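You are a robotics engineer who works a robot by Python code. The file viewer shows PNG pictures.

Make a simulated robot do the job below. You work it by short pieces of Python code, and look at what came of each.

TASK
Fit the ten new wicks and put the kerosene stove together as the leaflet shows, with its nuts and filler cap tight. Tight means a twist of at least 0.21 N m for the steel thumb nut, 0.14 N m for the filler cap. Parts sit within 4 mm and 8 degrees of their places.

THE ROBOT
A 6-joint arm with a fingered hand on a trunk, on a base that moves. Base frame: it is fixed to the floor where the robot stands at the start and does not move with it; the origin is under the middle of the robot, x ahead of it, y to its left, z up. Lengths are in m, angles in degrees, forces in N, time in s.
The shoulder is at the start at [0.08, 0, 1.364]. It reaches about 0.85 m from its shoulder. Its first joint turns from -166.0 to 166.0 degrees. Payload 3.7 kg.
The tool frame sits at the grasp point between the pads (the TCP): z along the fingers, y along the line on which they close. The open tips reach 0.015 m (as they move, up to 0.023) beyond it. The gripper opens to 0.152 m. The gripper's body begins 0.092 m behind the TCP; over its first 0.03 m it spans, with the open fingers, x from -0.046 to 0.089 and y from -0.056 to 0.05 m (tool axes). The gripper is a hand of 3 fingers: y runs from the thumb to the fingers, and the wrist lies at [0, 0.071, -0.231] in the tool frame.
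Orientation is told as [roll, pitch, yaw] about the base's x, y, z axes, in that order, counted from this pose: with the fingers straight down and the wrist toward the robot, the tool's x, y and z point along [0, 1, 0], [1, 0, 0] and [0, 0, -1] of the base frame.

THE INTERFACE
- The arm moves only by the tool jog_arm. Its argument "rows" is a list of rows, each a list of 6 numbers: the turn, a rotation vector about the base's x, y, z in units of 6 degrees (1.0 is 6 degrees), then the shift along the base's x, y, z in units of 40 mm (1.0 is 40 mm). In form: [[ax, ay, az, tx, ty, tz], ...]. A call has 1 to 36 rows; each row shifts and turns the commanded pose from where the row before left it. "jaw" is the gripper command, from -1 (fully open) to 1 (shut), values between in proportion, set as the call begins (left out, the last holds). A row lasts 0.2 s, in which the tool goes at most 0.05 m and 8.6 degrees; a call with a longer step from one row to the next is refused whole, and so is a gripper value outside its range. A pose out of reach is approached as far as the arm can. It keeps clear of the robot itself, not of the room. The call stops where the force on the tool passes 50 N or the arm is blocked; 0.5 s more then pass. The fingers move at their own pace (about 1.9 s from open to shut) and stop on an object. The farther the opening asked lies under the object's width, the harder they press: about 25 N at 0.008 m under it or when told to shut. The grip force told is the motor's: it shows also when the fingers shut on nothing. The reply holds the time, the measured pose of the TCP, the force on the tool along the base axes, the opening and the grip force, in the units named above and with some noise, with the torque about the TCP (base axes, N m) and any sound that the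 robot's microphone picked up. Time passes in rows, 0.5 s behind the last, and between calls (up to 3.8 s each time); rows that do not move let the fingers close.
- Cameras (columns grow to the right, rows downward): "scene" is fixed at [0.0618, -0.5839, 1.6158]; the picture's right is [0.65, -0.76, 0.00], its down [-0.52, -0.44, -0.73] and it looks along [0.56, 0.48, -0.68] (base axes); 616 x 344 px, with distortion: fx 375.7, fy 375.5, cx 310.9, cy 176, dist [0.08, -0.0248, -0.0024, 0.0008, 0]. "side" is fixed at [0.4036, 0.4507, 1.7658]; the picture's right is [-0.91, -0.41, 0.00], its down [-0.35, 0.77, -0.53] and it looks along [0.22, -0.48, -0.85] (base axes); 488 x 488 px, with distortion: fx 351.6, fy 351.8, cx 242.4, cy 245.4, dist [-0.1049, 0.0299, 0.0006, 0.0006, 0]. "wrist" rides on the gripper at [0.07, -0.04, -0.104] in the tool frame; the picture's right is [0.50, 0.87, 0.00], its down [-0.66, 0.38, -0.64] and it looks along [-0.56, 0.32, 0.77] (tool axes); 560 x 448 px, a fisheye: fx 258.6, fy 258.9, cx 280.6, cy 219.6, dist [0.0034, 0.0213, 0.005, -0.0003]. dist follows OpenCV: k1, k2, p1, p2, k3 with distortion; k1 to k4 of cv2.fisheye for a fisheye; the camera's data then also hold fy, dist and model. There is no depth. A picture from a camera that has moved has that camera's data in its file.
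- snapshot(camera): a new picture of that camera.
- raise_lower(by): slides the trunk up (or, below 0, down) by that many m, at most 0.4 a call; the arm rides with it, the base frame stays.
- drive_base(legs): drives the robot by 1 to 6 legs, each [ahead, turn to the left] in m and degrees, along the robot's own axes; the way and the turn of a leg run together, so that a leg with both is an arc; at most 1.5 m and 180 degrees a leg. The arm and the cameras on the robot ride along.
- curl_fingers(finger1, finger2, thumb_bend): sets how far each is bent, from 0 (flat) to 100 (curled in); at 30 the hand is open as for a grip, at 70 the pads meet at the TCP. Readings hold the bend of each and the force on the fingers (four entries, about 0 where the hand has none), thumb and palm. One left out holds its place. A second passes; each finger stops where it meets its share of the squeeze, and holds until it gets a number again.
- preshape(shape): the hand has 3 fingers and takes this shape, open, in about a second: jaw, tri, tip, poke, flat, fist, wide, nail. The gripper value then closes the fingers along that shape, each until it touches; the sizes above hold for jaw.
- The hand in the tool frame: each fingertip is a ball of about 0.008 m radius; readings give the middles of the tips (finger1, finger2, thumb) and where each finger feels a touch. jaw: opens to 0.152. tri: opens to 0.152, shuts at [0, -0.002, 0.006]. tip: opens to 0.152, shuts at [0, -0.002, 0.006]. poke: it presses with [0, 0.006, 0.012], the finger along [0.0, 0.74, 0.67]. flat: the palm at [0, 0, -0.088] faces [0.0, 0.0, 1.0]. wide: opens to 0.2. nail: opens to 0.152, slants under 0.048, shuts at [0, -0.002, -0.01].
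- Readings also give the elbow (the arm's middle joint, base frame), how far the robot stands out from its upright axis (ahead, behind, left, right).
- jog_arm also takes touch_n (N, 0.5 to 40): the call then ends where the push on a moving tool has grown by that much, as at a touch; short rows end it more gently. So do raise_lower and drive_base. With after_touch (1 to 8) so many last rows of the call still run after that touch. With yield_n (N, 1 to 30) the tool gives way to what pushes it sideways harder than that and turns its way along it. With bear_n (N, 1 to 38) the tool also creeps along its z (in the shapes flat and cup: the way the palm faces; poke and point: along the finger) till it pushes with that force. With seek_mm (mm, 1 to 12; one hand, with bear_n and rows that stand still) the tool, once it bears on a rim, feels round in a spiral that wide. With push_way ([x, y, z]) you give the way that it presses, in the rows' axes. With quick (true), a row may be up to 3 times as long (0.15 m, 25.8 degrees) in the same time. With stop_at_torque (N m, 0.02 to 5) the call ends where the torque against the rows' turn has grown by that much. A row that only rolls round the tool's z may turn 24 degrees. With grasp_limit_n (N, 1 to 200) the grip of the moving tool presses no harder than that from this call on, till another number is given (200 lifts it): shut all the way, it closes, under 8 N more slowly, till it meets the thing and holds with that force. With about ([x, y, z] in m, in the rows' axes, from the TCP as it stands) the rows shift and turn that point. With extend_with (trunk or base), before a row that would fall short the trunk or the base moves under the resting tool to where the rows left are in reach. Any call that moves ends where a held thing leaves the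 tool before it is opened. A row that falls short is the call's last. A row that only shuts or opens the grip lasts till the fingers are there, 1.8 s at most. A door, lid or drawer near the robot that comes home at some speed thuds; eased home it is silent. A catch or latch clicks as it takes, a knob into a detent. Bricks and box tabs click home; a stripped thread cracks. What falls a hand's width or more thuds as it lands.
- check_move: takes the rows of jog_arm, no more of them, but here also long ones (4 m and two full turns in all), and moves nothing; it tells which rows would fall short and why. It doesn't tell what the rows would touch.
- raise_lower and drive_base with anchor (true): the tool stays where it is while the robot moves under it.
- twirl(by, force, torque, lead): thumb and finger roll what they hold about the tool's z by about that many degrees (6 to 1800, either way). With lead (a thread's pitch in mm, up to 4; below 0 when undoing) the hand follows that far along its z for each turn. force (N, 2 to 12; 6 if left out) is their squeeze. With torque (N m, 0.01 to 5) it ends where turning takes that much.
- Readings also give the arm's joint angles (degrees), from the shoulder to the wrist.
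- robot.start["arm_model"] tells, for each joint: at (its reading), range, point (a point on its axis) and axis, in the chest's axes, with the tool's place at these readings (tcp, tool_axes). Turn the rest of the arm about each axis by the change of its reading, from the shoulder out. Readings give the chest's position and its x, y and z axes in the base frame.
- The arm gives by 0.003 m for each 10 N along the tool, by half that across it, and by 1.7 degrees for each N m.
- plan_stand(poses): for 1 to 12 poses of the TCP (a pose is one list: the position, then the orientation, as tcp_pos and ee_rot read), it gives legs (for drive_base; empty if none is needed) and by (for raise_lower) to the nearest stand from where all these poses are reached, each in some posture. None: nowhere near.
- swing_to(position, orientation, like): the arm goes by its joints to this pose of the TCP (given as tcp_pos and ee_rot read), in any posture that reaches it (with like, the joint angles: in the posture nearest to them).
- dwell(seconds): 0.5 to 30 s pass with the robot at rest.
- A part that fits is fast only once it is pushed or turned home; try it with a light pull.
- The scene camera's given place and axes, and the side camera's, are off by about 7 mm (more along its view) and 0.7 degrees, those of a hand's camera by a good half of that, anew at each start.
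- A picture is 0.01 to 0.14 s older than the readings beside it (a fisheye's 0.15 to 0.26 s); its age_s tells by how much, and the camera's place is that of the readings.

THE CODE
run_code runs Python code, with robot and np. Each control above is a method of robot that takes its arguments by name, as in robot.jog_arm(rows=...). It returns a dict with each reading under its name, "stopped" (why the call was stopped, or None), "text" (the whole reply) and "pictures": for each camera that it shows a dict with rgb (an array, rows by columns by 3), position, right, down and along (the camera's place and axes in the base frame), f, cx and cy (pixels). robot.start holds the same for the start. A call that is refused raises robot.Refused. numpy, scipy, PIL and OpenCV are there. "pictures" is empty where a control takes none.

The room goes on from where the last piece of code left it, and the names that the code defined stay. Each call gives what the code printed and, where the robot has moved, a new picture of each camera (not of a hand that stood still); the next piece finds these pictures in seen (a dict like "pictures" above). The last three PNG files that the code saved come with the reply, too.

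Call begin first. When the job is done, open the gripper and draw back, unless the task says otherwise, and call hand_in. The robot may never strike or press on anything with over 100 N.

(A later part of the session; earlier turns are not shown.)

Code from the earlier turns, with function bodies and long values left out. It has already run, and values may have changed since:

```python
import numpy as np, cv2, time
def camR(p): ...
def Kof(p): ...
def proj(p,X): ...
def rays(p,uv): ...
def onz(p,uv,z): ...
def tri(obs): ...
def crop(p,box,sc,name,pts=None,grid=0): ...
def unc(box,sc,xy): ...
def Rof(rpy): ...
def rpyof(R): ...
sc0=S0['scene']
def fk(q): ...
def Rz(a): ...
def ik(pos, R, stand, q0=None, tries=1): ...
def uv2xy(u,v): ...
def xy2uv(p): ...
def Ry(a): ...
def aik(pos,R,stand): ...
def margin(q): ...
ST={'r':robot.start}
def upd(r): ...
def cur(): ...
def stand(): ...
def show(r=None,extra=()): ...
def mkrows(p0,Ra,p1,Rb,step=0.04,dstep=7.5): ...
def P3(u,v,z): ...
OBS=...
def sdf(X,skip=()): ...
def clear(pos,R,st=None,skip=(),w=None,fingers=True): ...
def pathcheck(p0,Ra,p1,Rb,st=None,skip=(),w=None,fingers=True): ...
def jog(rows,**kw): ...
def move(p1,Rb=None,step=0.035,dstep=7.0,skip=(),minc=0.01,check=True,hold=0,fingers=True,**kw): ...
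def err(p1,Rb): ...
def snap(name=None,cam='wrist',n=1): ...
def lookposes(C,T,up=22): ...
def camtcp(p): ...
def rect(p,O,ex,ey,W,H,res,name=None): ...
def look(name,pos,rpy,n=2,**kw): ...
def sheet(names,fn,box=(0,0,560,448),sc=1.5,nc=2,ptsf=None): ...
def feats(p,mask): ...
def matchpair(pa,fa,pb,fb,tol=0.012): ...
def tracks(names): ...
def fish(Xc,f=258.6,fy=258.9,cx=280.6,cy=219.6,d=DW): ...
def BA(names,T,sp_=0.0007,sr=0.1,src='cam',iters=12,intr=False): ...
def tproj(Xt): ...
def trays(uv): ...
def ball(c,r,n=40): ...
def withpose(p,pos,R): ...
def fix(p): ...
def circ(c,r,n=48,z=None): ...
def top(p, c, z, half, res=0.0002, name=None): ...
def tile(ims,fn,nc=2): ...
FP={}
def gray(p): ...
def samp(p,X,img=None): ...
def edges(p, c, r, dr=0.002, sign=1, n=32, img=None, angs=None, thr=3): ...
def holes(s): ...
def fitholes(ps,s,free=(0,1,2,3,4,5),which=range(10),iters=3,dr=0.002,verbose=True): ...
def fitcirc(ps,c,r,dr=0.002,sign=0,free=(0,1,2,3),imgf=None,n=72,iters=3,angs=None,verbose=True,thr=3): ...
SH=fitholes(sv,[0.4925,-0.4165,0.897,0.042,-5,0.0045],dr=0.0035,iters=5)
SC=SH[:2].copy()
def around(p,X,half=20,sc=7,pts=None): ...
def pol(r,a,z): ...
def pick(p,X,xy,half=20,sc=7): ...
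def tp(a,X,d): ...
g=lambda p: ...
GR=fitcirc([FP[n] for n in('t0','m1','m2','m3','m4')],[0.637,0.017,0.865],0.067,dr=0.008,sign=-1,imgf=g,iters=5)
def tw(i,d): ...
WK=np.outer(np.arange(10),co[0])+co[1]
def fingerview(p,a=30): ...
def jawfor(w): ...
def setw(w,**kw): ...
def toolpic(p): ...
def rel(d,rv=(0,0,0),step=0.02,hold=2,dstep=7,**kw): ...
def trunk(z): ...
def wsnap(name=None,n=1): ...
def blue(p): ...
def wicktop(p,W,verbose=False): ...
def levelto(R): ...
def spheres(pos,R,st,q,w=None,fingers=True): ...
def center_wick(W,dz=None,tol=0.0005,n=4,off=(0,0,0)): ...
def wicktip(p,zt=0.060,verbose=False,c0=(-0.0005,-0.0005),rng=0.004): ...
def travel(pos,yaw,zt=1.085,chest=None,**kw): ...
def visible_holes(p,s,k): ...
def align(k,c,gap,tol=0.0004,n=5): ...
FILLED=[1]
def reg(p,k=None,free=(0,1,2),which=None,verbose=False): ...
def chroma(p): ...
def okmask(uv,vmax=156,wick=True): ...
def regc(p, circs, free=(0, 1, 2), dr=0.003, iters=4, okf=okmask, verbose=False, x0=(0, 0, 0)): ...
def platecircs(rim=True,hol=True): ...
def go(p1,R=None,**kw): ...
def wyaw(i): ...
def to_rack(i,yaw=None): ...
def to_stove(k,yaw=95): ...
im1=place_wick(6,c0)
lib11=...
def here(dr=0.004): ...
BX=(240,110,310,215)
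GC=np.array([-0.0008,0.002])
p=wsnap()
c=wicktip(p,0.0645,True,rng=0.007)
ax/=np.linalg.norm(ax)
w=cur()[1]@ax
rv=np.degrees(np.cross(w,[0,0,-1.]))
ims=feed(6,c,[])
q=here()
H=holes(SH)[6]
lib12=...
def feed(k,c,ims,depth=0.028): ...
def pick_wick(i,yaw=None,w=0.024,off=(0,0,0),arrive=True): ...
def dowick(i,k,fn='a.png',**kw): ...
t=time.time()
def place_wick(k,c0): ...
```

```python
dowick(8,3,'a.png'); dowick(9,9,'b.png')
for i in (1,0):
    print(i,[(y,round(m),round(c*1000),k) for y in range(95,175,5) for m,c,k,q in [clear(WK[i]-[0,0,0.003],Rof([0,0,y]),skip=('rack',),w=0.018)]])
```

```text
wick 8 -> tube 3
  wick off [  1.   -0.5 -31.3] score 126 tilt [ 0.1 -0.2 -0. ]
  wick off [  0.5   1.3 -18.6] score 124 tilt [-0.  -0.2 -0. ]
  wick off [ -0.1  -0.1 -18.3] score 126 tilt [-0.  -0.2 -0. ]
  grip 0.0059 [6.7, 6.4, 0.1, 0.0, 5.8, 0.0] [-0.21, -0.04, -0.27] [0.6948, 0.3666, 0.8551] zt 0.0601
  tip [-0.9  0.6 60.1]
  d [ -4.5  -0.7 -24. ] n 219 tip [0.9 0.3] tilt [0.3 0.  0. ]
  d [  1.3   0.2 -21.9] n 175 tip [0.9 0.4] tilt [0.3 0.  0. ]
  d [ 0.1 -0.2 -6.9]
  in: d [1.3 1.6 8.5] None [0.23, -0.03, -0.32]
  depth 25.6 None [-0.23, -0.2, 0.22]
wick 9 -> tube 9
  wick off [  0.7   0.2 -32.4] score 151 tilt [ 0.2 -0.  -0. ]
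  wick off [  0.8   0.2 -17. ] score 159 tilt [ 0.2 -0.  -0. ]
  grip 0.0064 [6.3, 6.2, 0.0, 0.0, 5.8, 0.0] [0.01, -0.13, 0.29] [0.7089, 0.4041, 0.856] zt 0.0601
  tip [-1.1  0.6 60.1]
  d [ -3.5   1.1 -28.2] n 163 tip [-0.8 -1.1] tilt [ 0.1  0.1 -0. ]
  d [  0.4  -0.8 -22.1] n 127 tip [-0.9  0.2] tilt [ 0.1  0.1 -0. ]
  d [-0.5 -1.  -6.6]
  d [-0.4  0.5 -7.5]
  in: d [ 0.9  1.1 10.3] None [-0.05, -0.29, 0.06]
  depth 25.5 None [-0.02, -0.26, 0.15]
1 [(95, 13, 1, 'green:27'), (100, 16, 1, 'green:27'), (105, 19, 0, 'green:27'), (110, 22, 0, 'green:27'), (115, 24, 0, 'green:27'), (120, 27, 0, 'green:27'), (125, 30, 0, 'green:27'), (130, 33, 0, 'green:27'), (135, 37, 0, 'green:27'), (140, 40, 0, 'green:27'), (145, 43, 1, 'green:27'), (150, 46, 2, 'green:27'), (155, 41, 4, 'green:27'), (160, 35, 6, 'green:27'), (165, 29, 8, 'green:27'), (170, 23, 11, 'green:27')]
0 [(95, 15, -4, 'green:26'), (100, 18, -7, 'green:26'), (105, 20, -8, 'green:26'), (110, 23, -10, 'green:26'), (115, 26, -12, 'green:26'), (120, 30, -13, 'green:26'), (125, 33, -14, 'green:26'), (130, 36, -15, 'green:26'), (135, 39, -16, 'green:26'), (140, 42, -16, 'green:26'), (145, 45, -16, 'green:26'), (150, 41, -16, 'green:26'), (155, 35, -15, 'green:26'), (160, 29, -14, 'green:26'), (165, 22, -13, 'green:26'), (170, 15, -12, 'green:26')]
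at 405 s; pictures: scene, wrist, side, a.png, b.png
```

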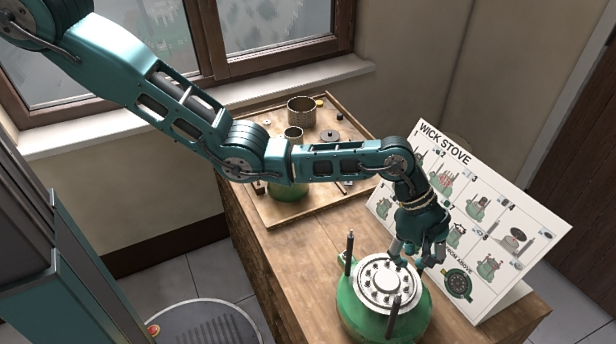

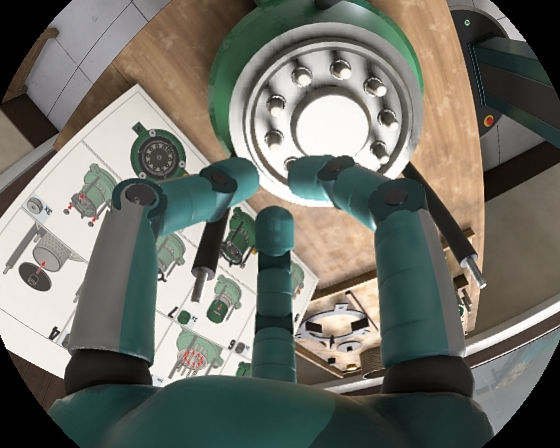

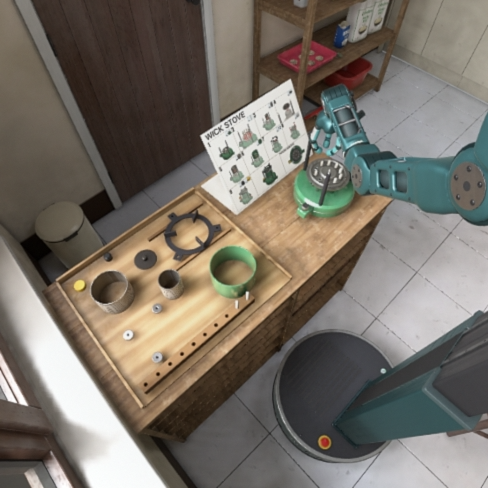

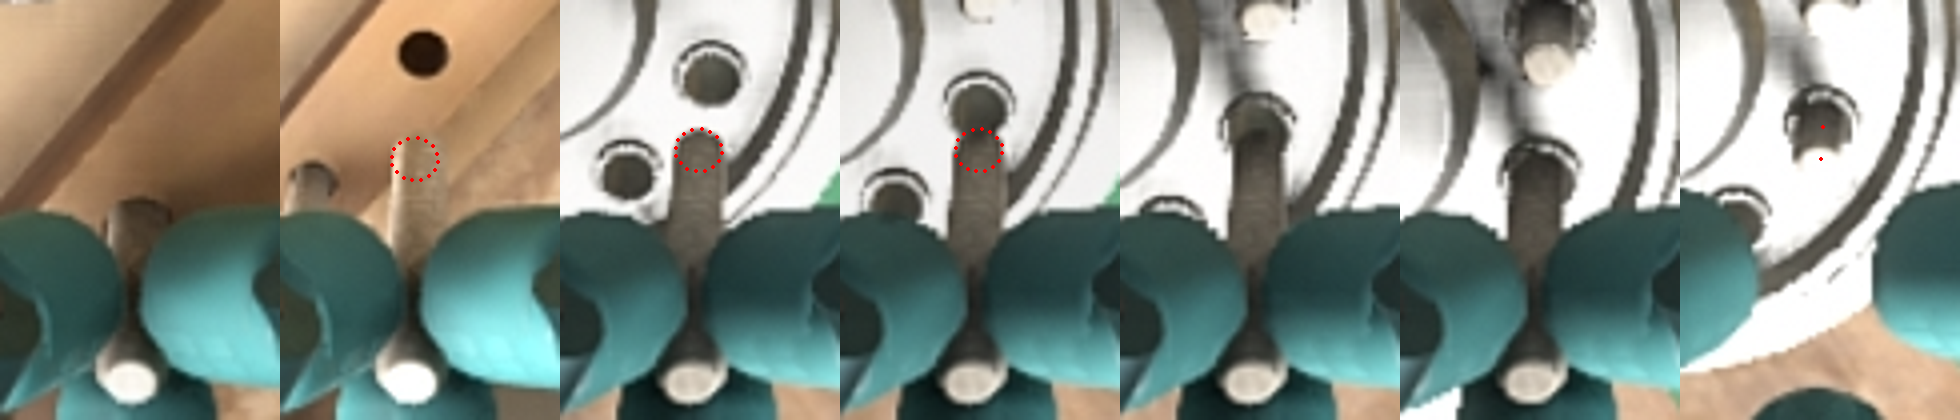

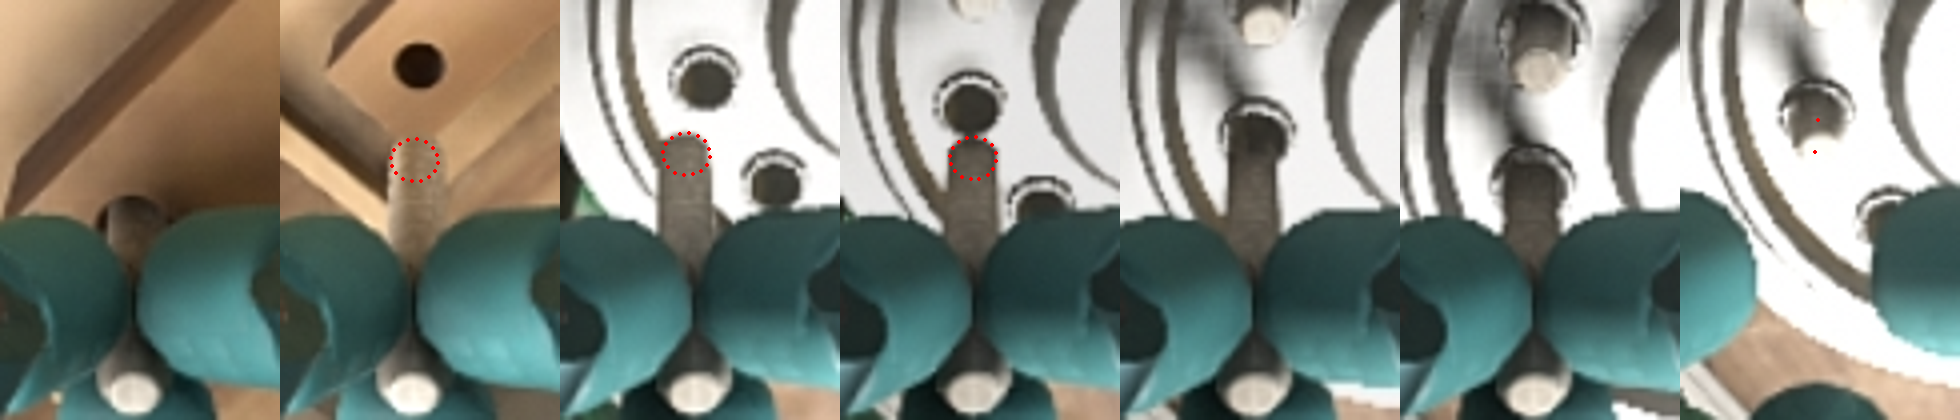

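```python
dowick(1,2,'a.png',yaw=168,w=0.02)
print([(y,round(m),round(c*1000,1),k) for y in range(70,100,4) for m,c,k,q in [clear(WK[0]-[0,0,0.003],Rof([0,0,y]),skip=('rack',),w=0.016)]])
setw(0.017); p0,_=cur()
go([p0[0],p0[1],1.045],hold=0,skip=('stove','tank'),minc=0.004); go([0.60,-0.15,1.04],[0,0,115],hold=0); go([0.575,0.06,0.93],[0,0,130]); trunk(1.47)
go([WK[0][0],WK[0][1],0.90],[0,0,130]); go([WK[0][0],WK[0][1],0.895],[0,0,82],minc=0.003); show()
p=wsnap(); c,s=wicktop(p,WK[0],True); print(c-p['tp'],s)
g=lambda p:p['rgb'][...,1].astype(np.float32)-p['rgb'][...,0]
crop(p,(120,40,400,280),4,'b.png',proj(p,np.vstack([circ(c,0.004,16),circ(GR[:3],GR[3],90)])));
```

```text
wick 1 -> tube 2
  wick off [ -0.5   2.1 -29.6] score 84 tilt [ 0.2 -0.  -0. ]
  wick off [ -0.9  -0.7 -20.5] score 91 tilt [ 0.2 -0.  -0. ]
  grip 0.0069 [6.4, 6.4, 0.0, 0.0, 5.8, 0.0] [0.05, -0.3, -0.2] [0.5835, 0.109, 0.857] zt 0.0614
  tip [ 0.9  1.3 61.4]
  d [ -1.   -0.4 -26.1] n 166 tip [0.8 0.4] tilt [ 0.  -0.1  0. ]
  d [  0.5   0.  -22.6] n 158 tip [0.8 0.5] tilt [ 0.  -0.1  0. ]
  d [-1.3  0.3 -8. ]
  d [ 0.2  0.1 -5.7]
  in: d [ 0.2 -0.6  9.3] None [-0.23, 0.08, -0.18]
  depth 29.3 None [-0.24, -0.23, 0.02]
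[(70, 2, -4.0, 'green:20'), (74, 4, -2.3, 'green:20'), (78, 6, -0.6, 'green:20'), (82, 8, 1.2, 'green:20'), (86, 10, -0.2, 'green:26'), (90, 12, -1.9, 'green:26'), (94, 14, -3.6, 'green:26'), (98, 17, -5.2, 'green:26')]
t 447.1 tcp [0.5686, 0.0751, 0.8939] [0.0, -0.1, 82.2] F [-0.8, -0.2, -0.9] T [-0.01, -0.01, 0.04] w 0.0164 g 0.2 q [-38.4, 11.9, 0.0, 81.8, -38.0, -108.2, -73.4] stop: None
circ [0.5673 0.0763 0.8589 0.004 ] n 25 med 0.089
[-0.0023  0.0008 -0.0349] 65.00877
at 447 s; pictures: scene, wrist, side, a.png, b.png
```

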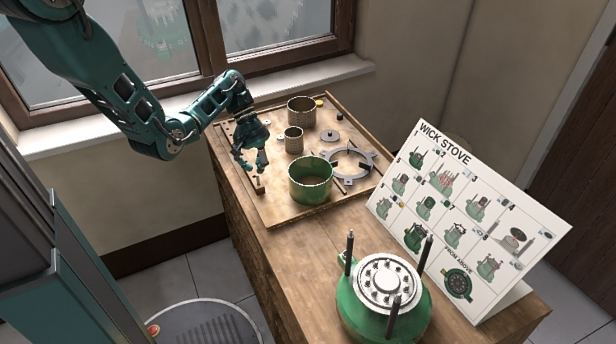

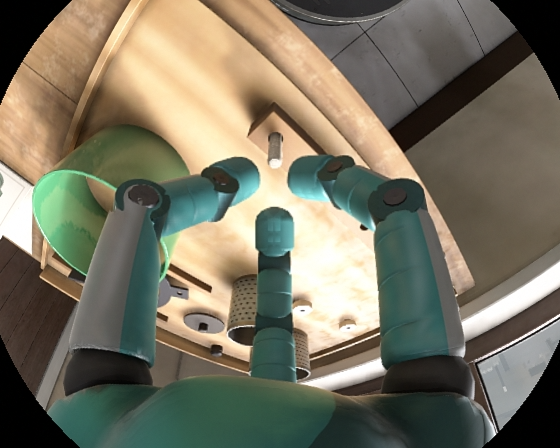

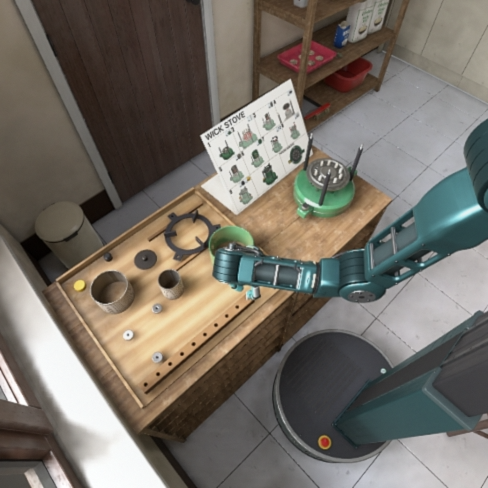

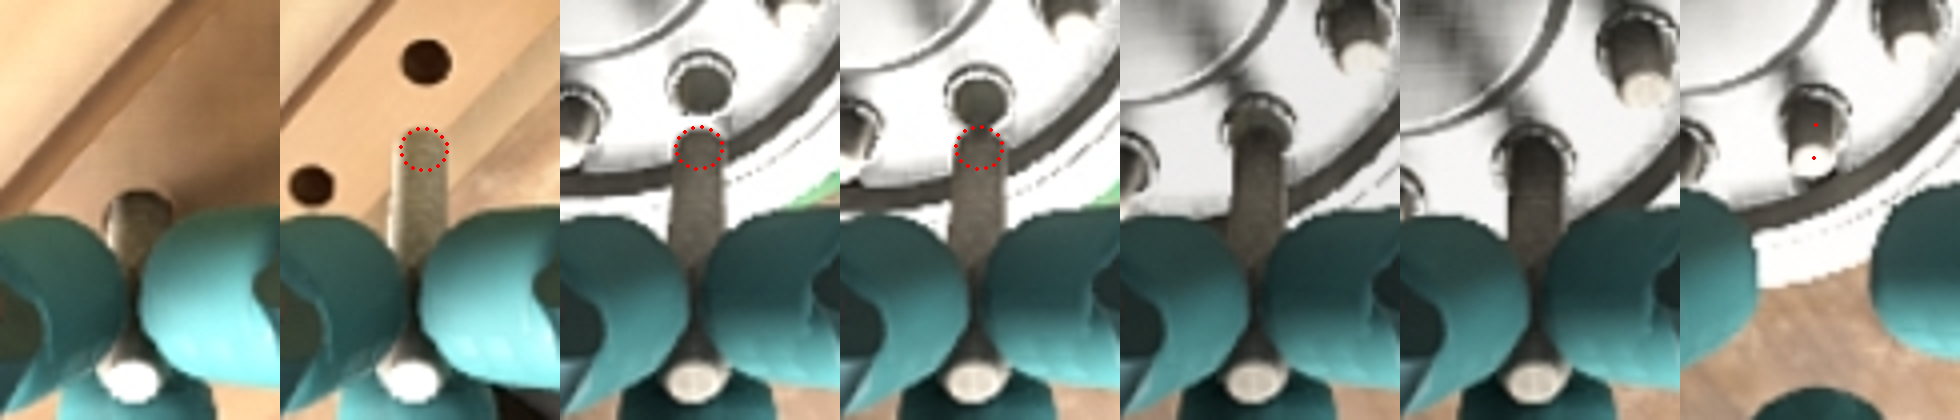

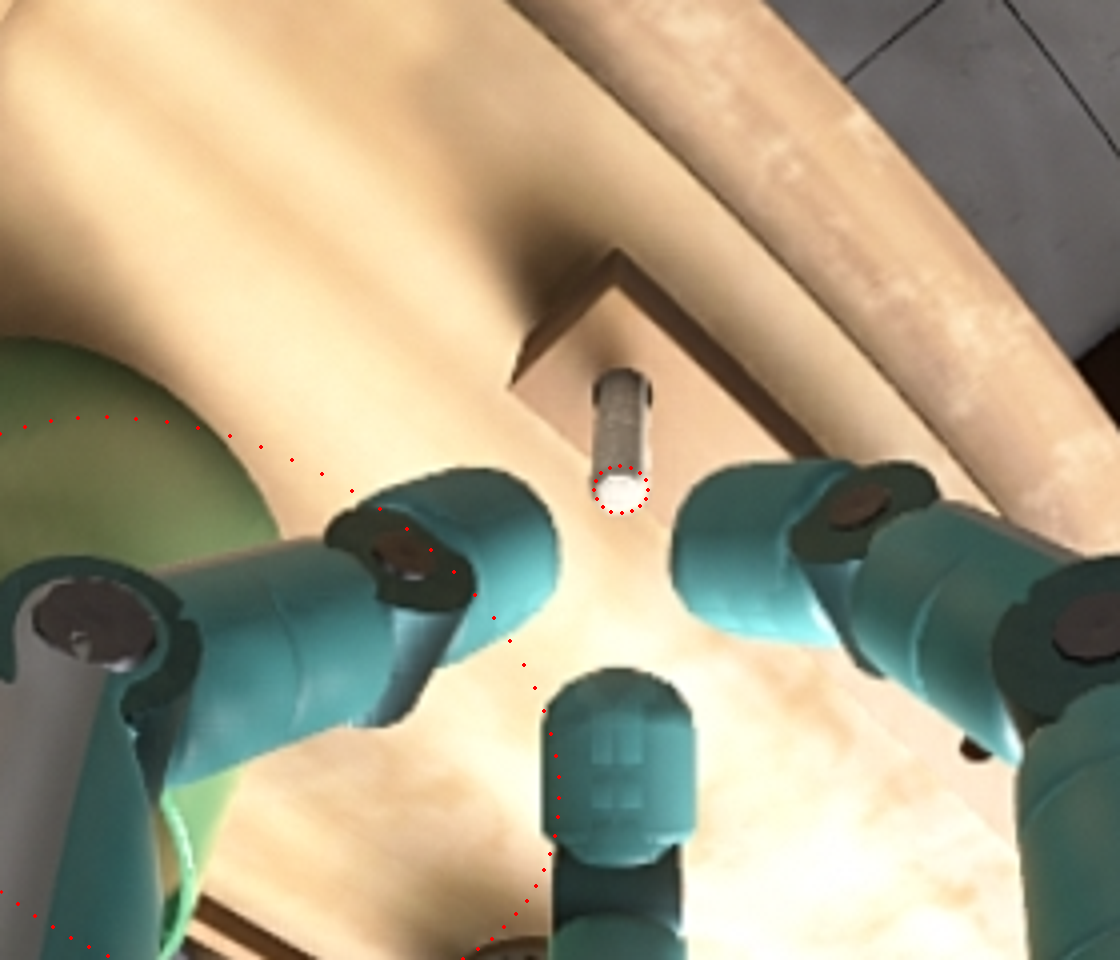

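```python
def gimg(p): return p['rgb'][...,1].astype(np.float32)-p['rgb'][...,0]
a=onz(seen['scene'],[310.5,169.5],0.876)[0]; b=onz(sc0,unc((190,80),5,(485,439)),0.876)[0]; print(a-b)
G2=GR.copy(); G2[:2]+=(a-b)[:2]
G2=fitcirc([p],G2[:3],GR[3],dr=0.006,sign=-1,imgf=gimg,free=(0,1),iters=4)
tile([crop(sc0,(190,80,450,340),3.5,None),crop(seen['scene'],(190,80,450,340),3.5,None)],'a.png')
crop(p,(20,100,260,320),4,'b.png',proj(p,circ(G2[:3],G2[3],90)));
```

```text
[ 0.0391 -0.0603  0.    ]
circ [ 0.6754 -0.0423  0.8726  0.0678] n 51 med 0.381
at 447 s; pictures: a.png, b.png
```

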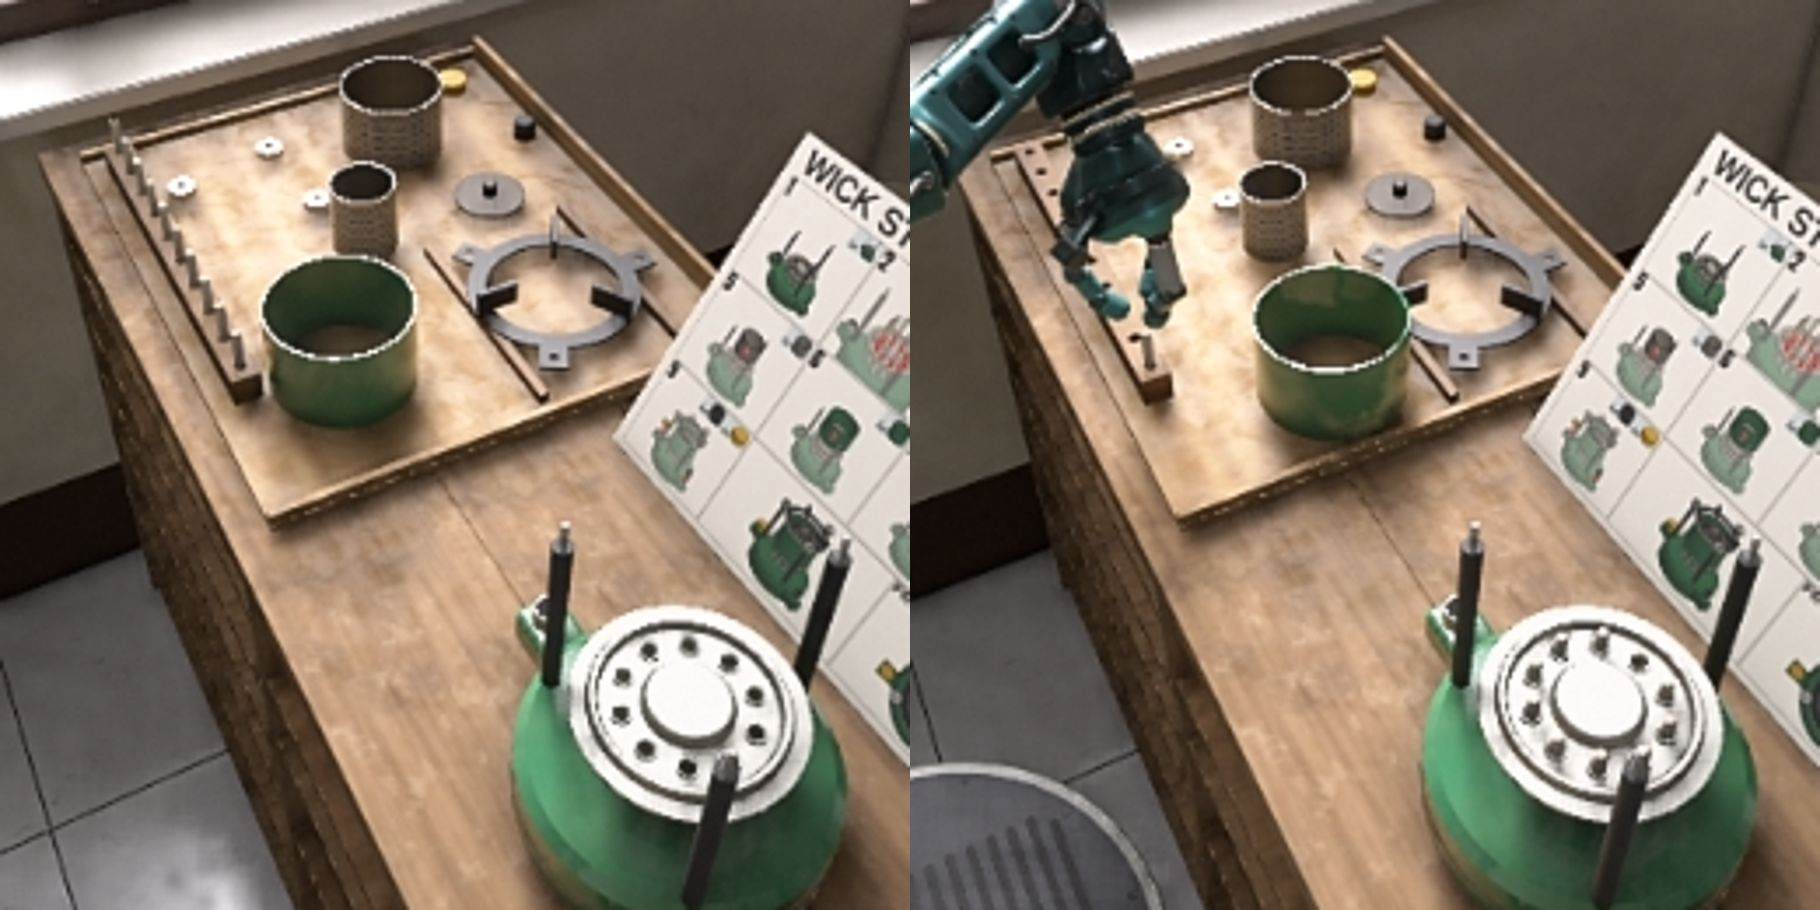

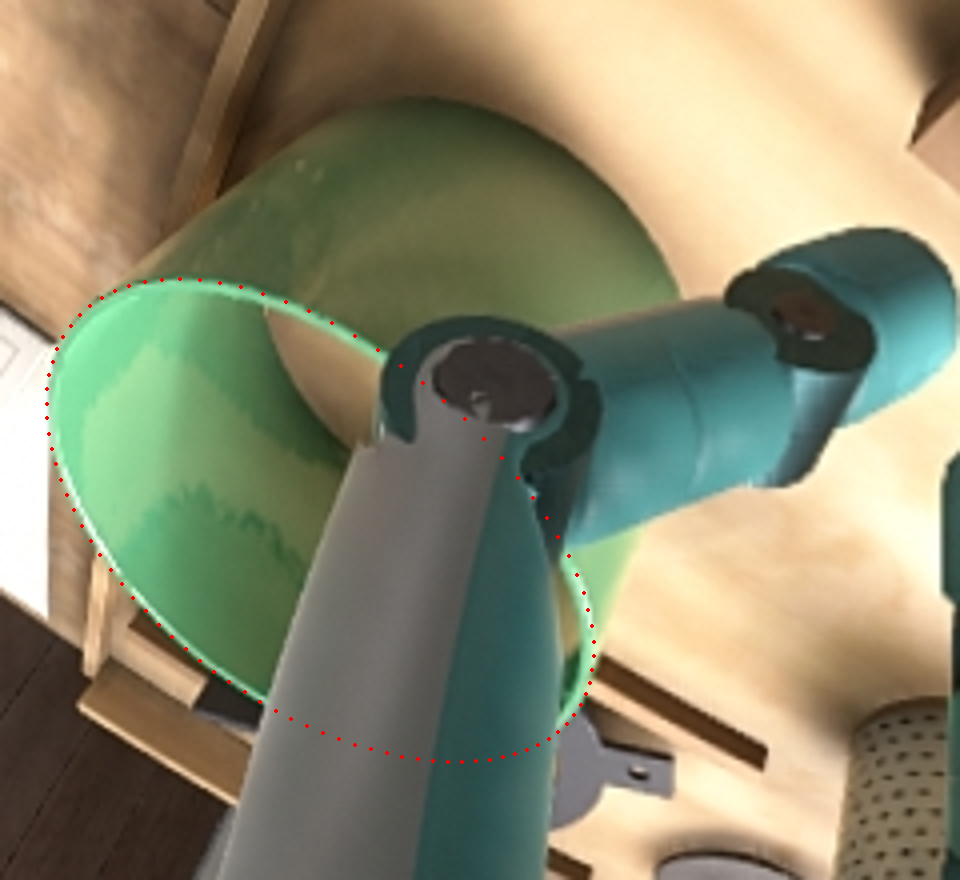

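```python
OBS['green']=(G2[0],G2[1],0.068,0.873)
c0,im0=pick_wick(0,arrive=False)
p0,_=cur(); go([p0[0],p0[1],0.945],[0,0,110],dstep=4); go([p0[0]+0.02,p0[1],1.02],[0,0,135],dstep=4)
to_stove(0); im1=place_wick(0,c0); tile(im0+im1,'a.png',7)
setw(0.04)
H=holes(SH); go([cur()[0][0],cur()[0][1],1.03],skip=('stove','tank'),minc=0.004); go([0.50,-0.41,1.04],[0,0,80]); q=here()
crop(q,(170,20,390,190),6,'b.png',proj(q,H+[0,0,0.0145]));
```

```text
wick off [ -2.4   0.8 -34.7] score 66 tilt [-0.1  0.  -0. ]
  wick off [ -0.6  -0.1 -18. ] score 30 tilt [-0.1  0.  -0. ]
Traceback (most recent call last):
  File "code45", line 3, in <module>
    c0,im0=pick_wick(0,arrive=False)
           ~~~~~~~~~^^^^^^^^^^^^^^^^
RuntimeError: wick not seen
at 448 s; pictures: scene, wrist, side
```

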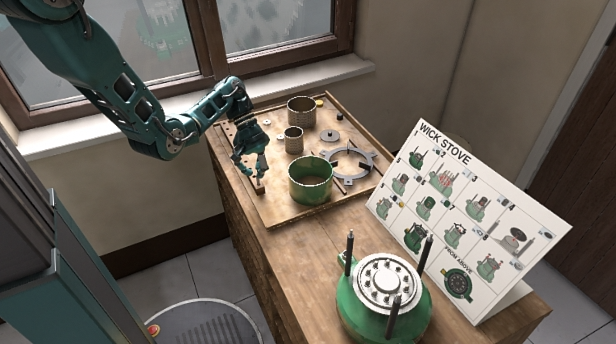

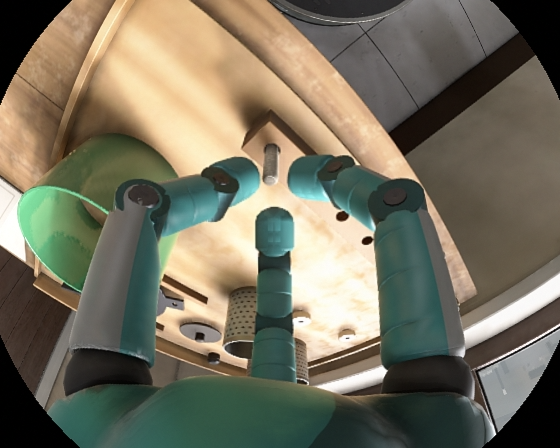

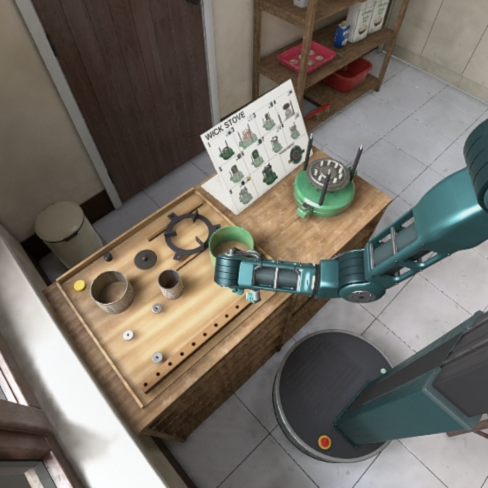

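```python
_pw=place_wick; exec(lib12.replace('s<35','s<15')); place_wick=_pw
c0,im0=pick_wick(0,arrive=False)
p0,_=cur(); go([p0[0],p0[1],0.96],[0,0,115],dstep=4); go([p0[0]+0.02,p0[1],1.02],[0,0,135],dstep=4)
to_stove(0); im1=place_wick(0,c0); tile(im0+im1,'a.png',7)
H=holes(SH); go([cur()[0][0],cur()[0][1],1.05],skip=('stove','tank'),minc=0.004); setw(0.06); go([0.50,-0.41,1.05],[0,0,80]); q=here()
crop(q,(170,20,390,190),6,'b.png',proj(q,H+[0,0,0.0145]));
```

```text
wick off [ -0.7  -0.1 -18. ] score 31 tilt [-0.1  0.  -0. ]
  wick off [ -1.8  -0.2 -18. ] score 35 tilt [-0.1  0.  -0. ]
  wick off [ -1.5   4.5 -18.6] score 30 tilt [-0.1  0.  -0. ]
  wick off [  7.   -8.8 -19.1] score 12 tilt [-0.1  0.  -0. ]
Traceback (most recent call last):
  File "code46", line 3, in <module>
    c0,im0=pick_wick(0,arrive=False)
           ~~~~~~~~~^^^^^^^^^^^^^^^^
RuntimeError: wick not seen
at 451 s; pictures: scene, wrist, side
```

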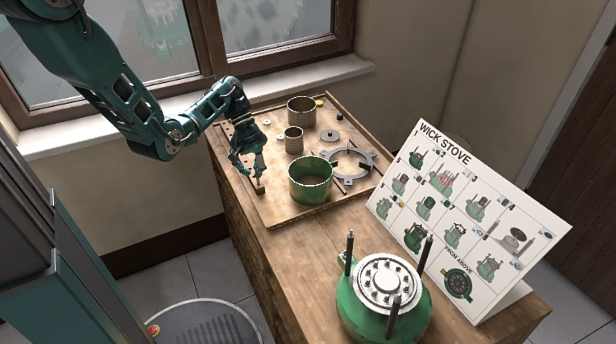

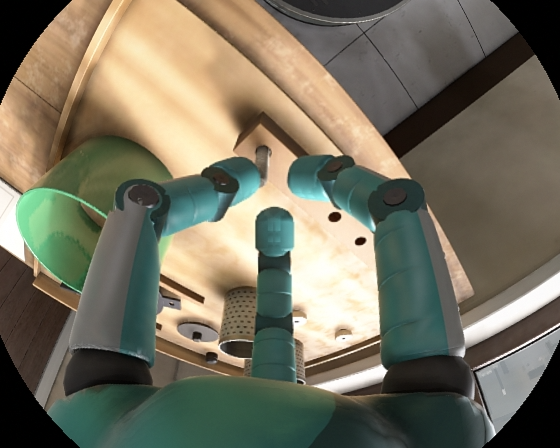

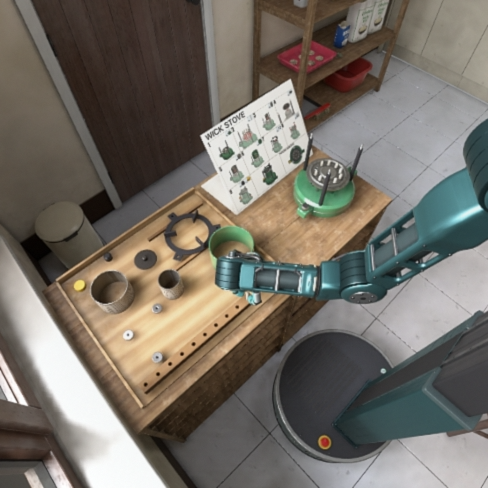

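```python
exec(lib12); place_wick=_pw
rel([0,0,0.04]); p0,_=cur(); go([WK[0][0],WK[0][1],0.93],[0,0,140],dstep=4); setw(0.026); go(WK[0]+[0,0,0.032],[0,0,140],step=0.02)
c0,im0=pick_wick(0,arrive=False)
p0,_=cur(); go([p0[0]+0.02,p0[1],1.02],[0,0,135],dstep=4)
to_stove(0); im1=place_wick(0,c0); tile(im0+im1,'a.png',7)
H=holes(SH); go([cur()[0][0],cur()[0][1],1.05],skip=('stove','tank'),minc=0.004); setw(0.06); go([0.50,-0.41,1.05],[0,0,80]); q=here()
crop(q,(170,20,390,190),6,'b.png',proj(q,H+[0,0,0.0145]));
```

```text
wick off [ -2.9  -0.9 -29.8] score 69 tilt [ 0.1  0.2 -0. ]
  wick off [  0.6   1.1 -18.8] score 72 tilt [ 0.1  0.2 -0. ]
  grip 0.0029 [6.4, 7.0, 0.0, 0.0, 7.0, 0.0] [0.04, 0.03, -0.04] [0.5665, 0.0748, 0.8554] zt 0.06
  tip [ 0.9 -0.  60. ]
  d [ -1.   -3.9 -26.3] n 136 tip [1.3 2.5] tilt [-0.1  0.2  0. ]
  d [  1.2   0.2 -22.4] n 123 tip [2.1 2.6] tilt [-0.1  0.2  0. ]
  d [-0.2  0.7 -5.2]
  in: d [0.3 0.6 9.1] None [-0.06, 0.21, 0.06]
  depth 26.8 None [0.18, -0.24, -0.24]
at 488 s; pictures: scene, wrist, side, a.png, b.png
```

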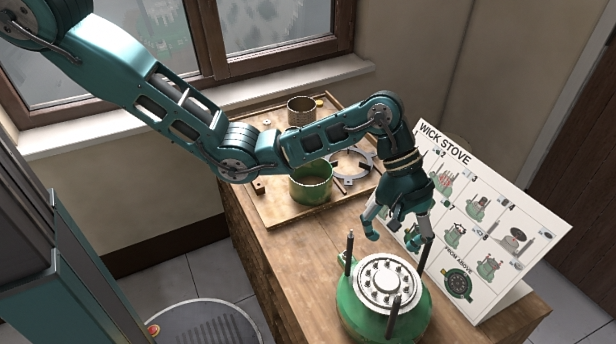

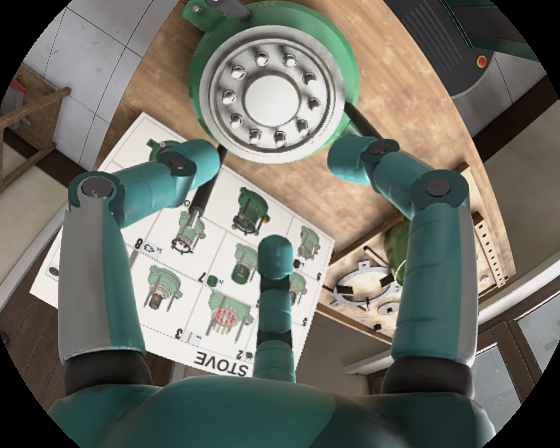

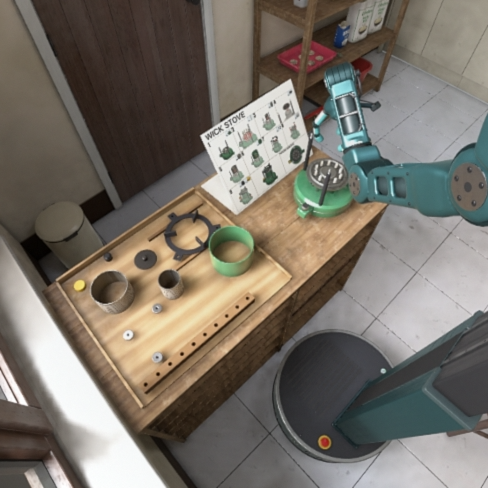

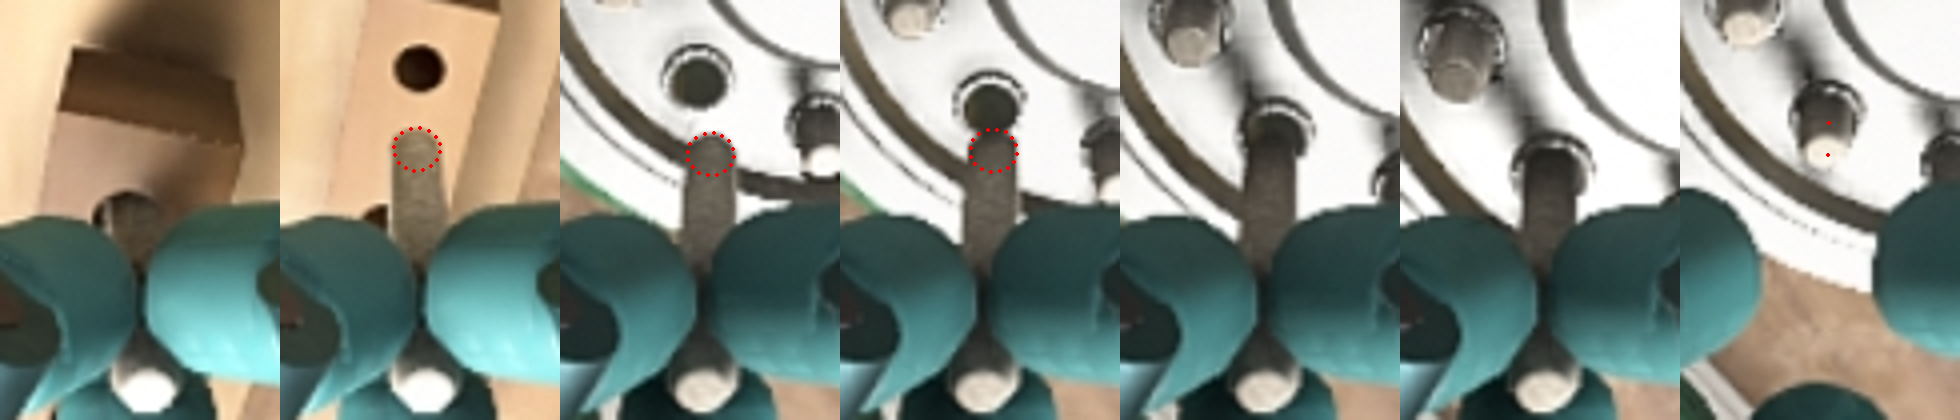

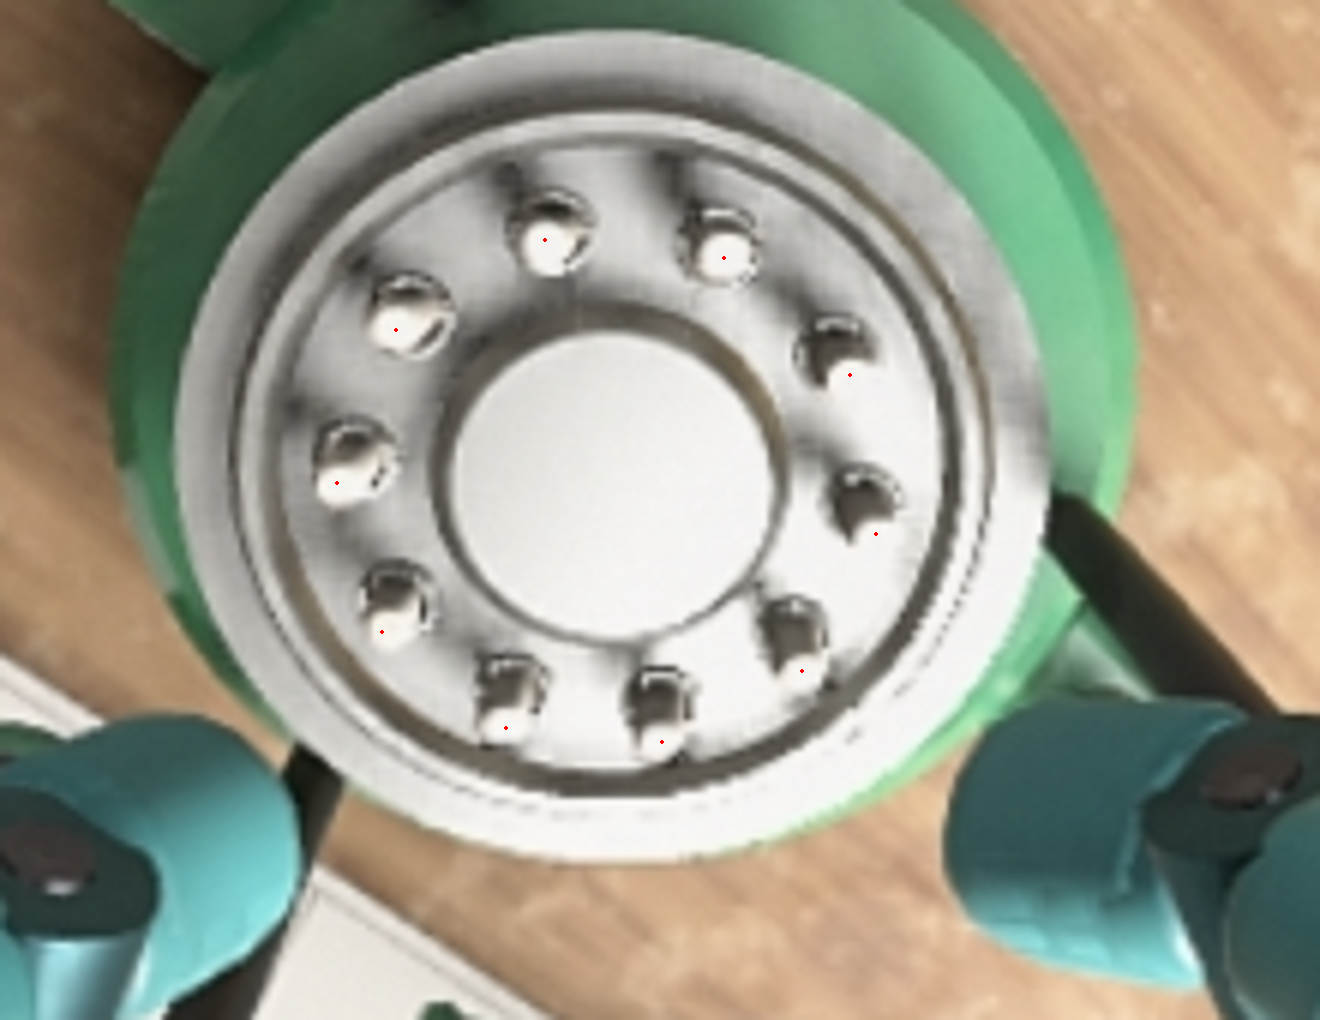

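```python
go([0.42,-0.41,1.06],[0,0,80]); go([0.415,-0.405,1.05],[-8,-8,70],dstep=4); q=here(); H=holes(SH)
u,v=proj(q,[SC[0],SC[1],0.9])[0].astype(int)
crop(q,(u-70,v-55,u+70,v+55),10,'a.png',proj(q,np.vstack([H+[0,0,0.0145],H])))
cs=[FP['s%d'%i] for i in range(8)]
b1=fitcirc(cs,[SC[0],SC[1],0.901],0.0262,dr=0.002,sign=-1)
def section(p,a,r0=0.015,r1=0.08):
    e=np.array([np.cos(np.radians(a)),np.sin(np.radians(a)),0]); return rect(p,np.r_[SC,0.91]+r0*e,e,[0,0,-1],r1-r0,0.025,0.00005)
tile([top(FP[n],SC,0.8925,0.078,0.0002) for n in ('s1','s6')],'b.png')
for r_,z_,sg in ((0.0295,0.8925,1),(0.055,0.8925,-1),(0.0585,0.899,1),(0.061,0.899,-1),(0.064,0.8925,1)):
    fitcirc(cs,[SC[0],SC[1],z_],r_,dr=0.0018,sign=sg,free=(2,3),thr=12)
```

```text
circ [ 0.49   -0.4189  0.9015  0.026 ] n 563 med 0.21
circ [ 0.49   -0.4191  0.8959  0.0299] n 477 med 0.368
circ [ 0.49   -0.4191  0.8934  0.0552] n 534 med 0.268
circ [ 0.49   -0.4191  0.8991  0.0578] n 559 med 0.291
circ [ 0.49   -0.4191  0.899   0.0612] n 481 med 0.277
circ [ 0.49   -0.4191  0.8966  0.0639] n 391 med 0.382
at 490 s; pictures: scene, wrist, side, a.png, b.png
```

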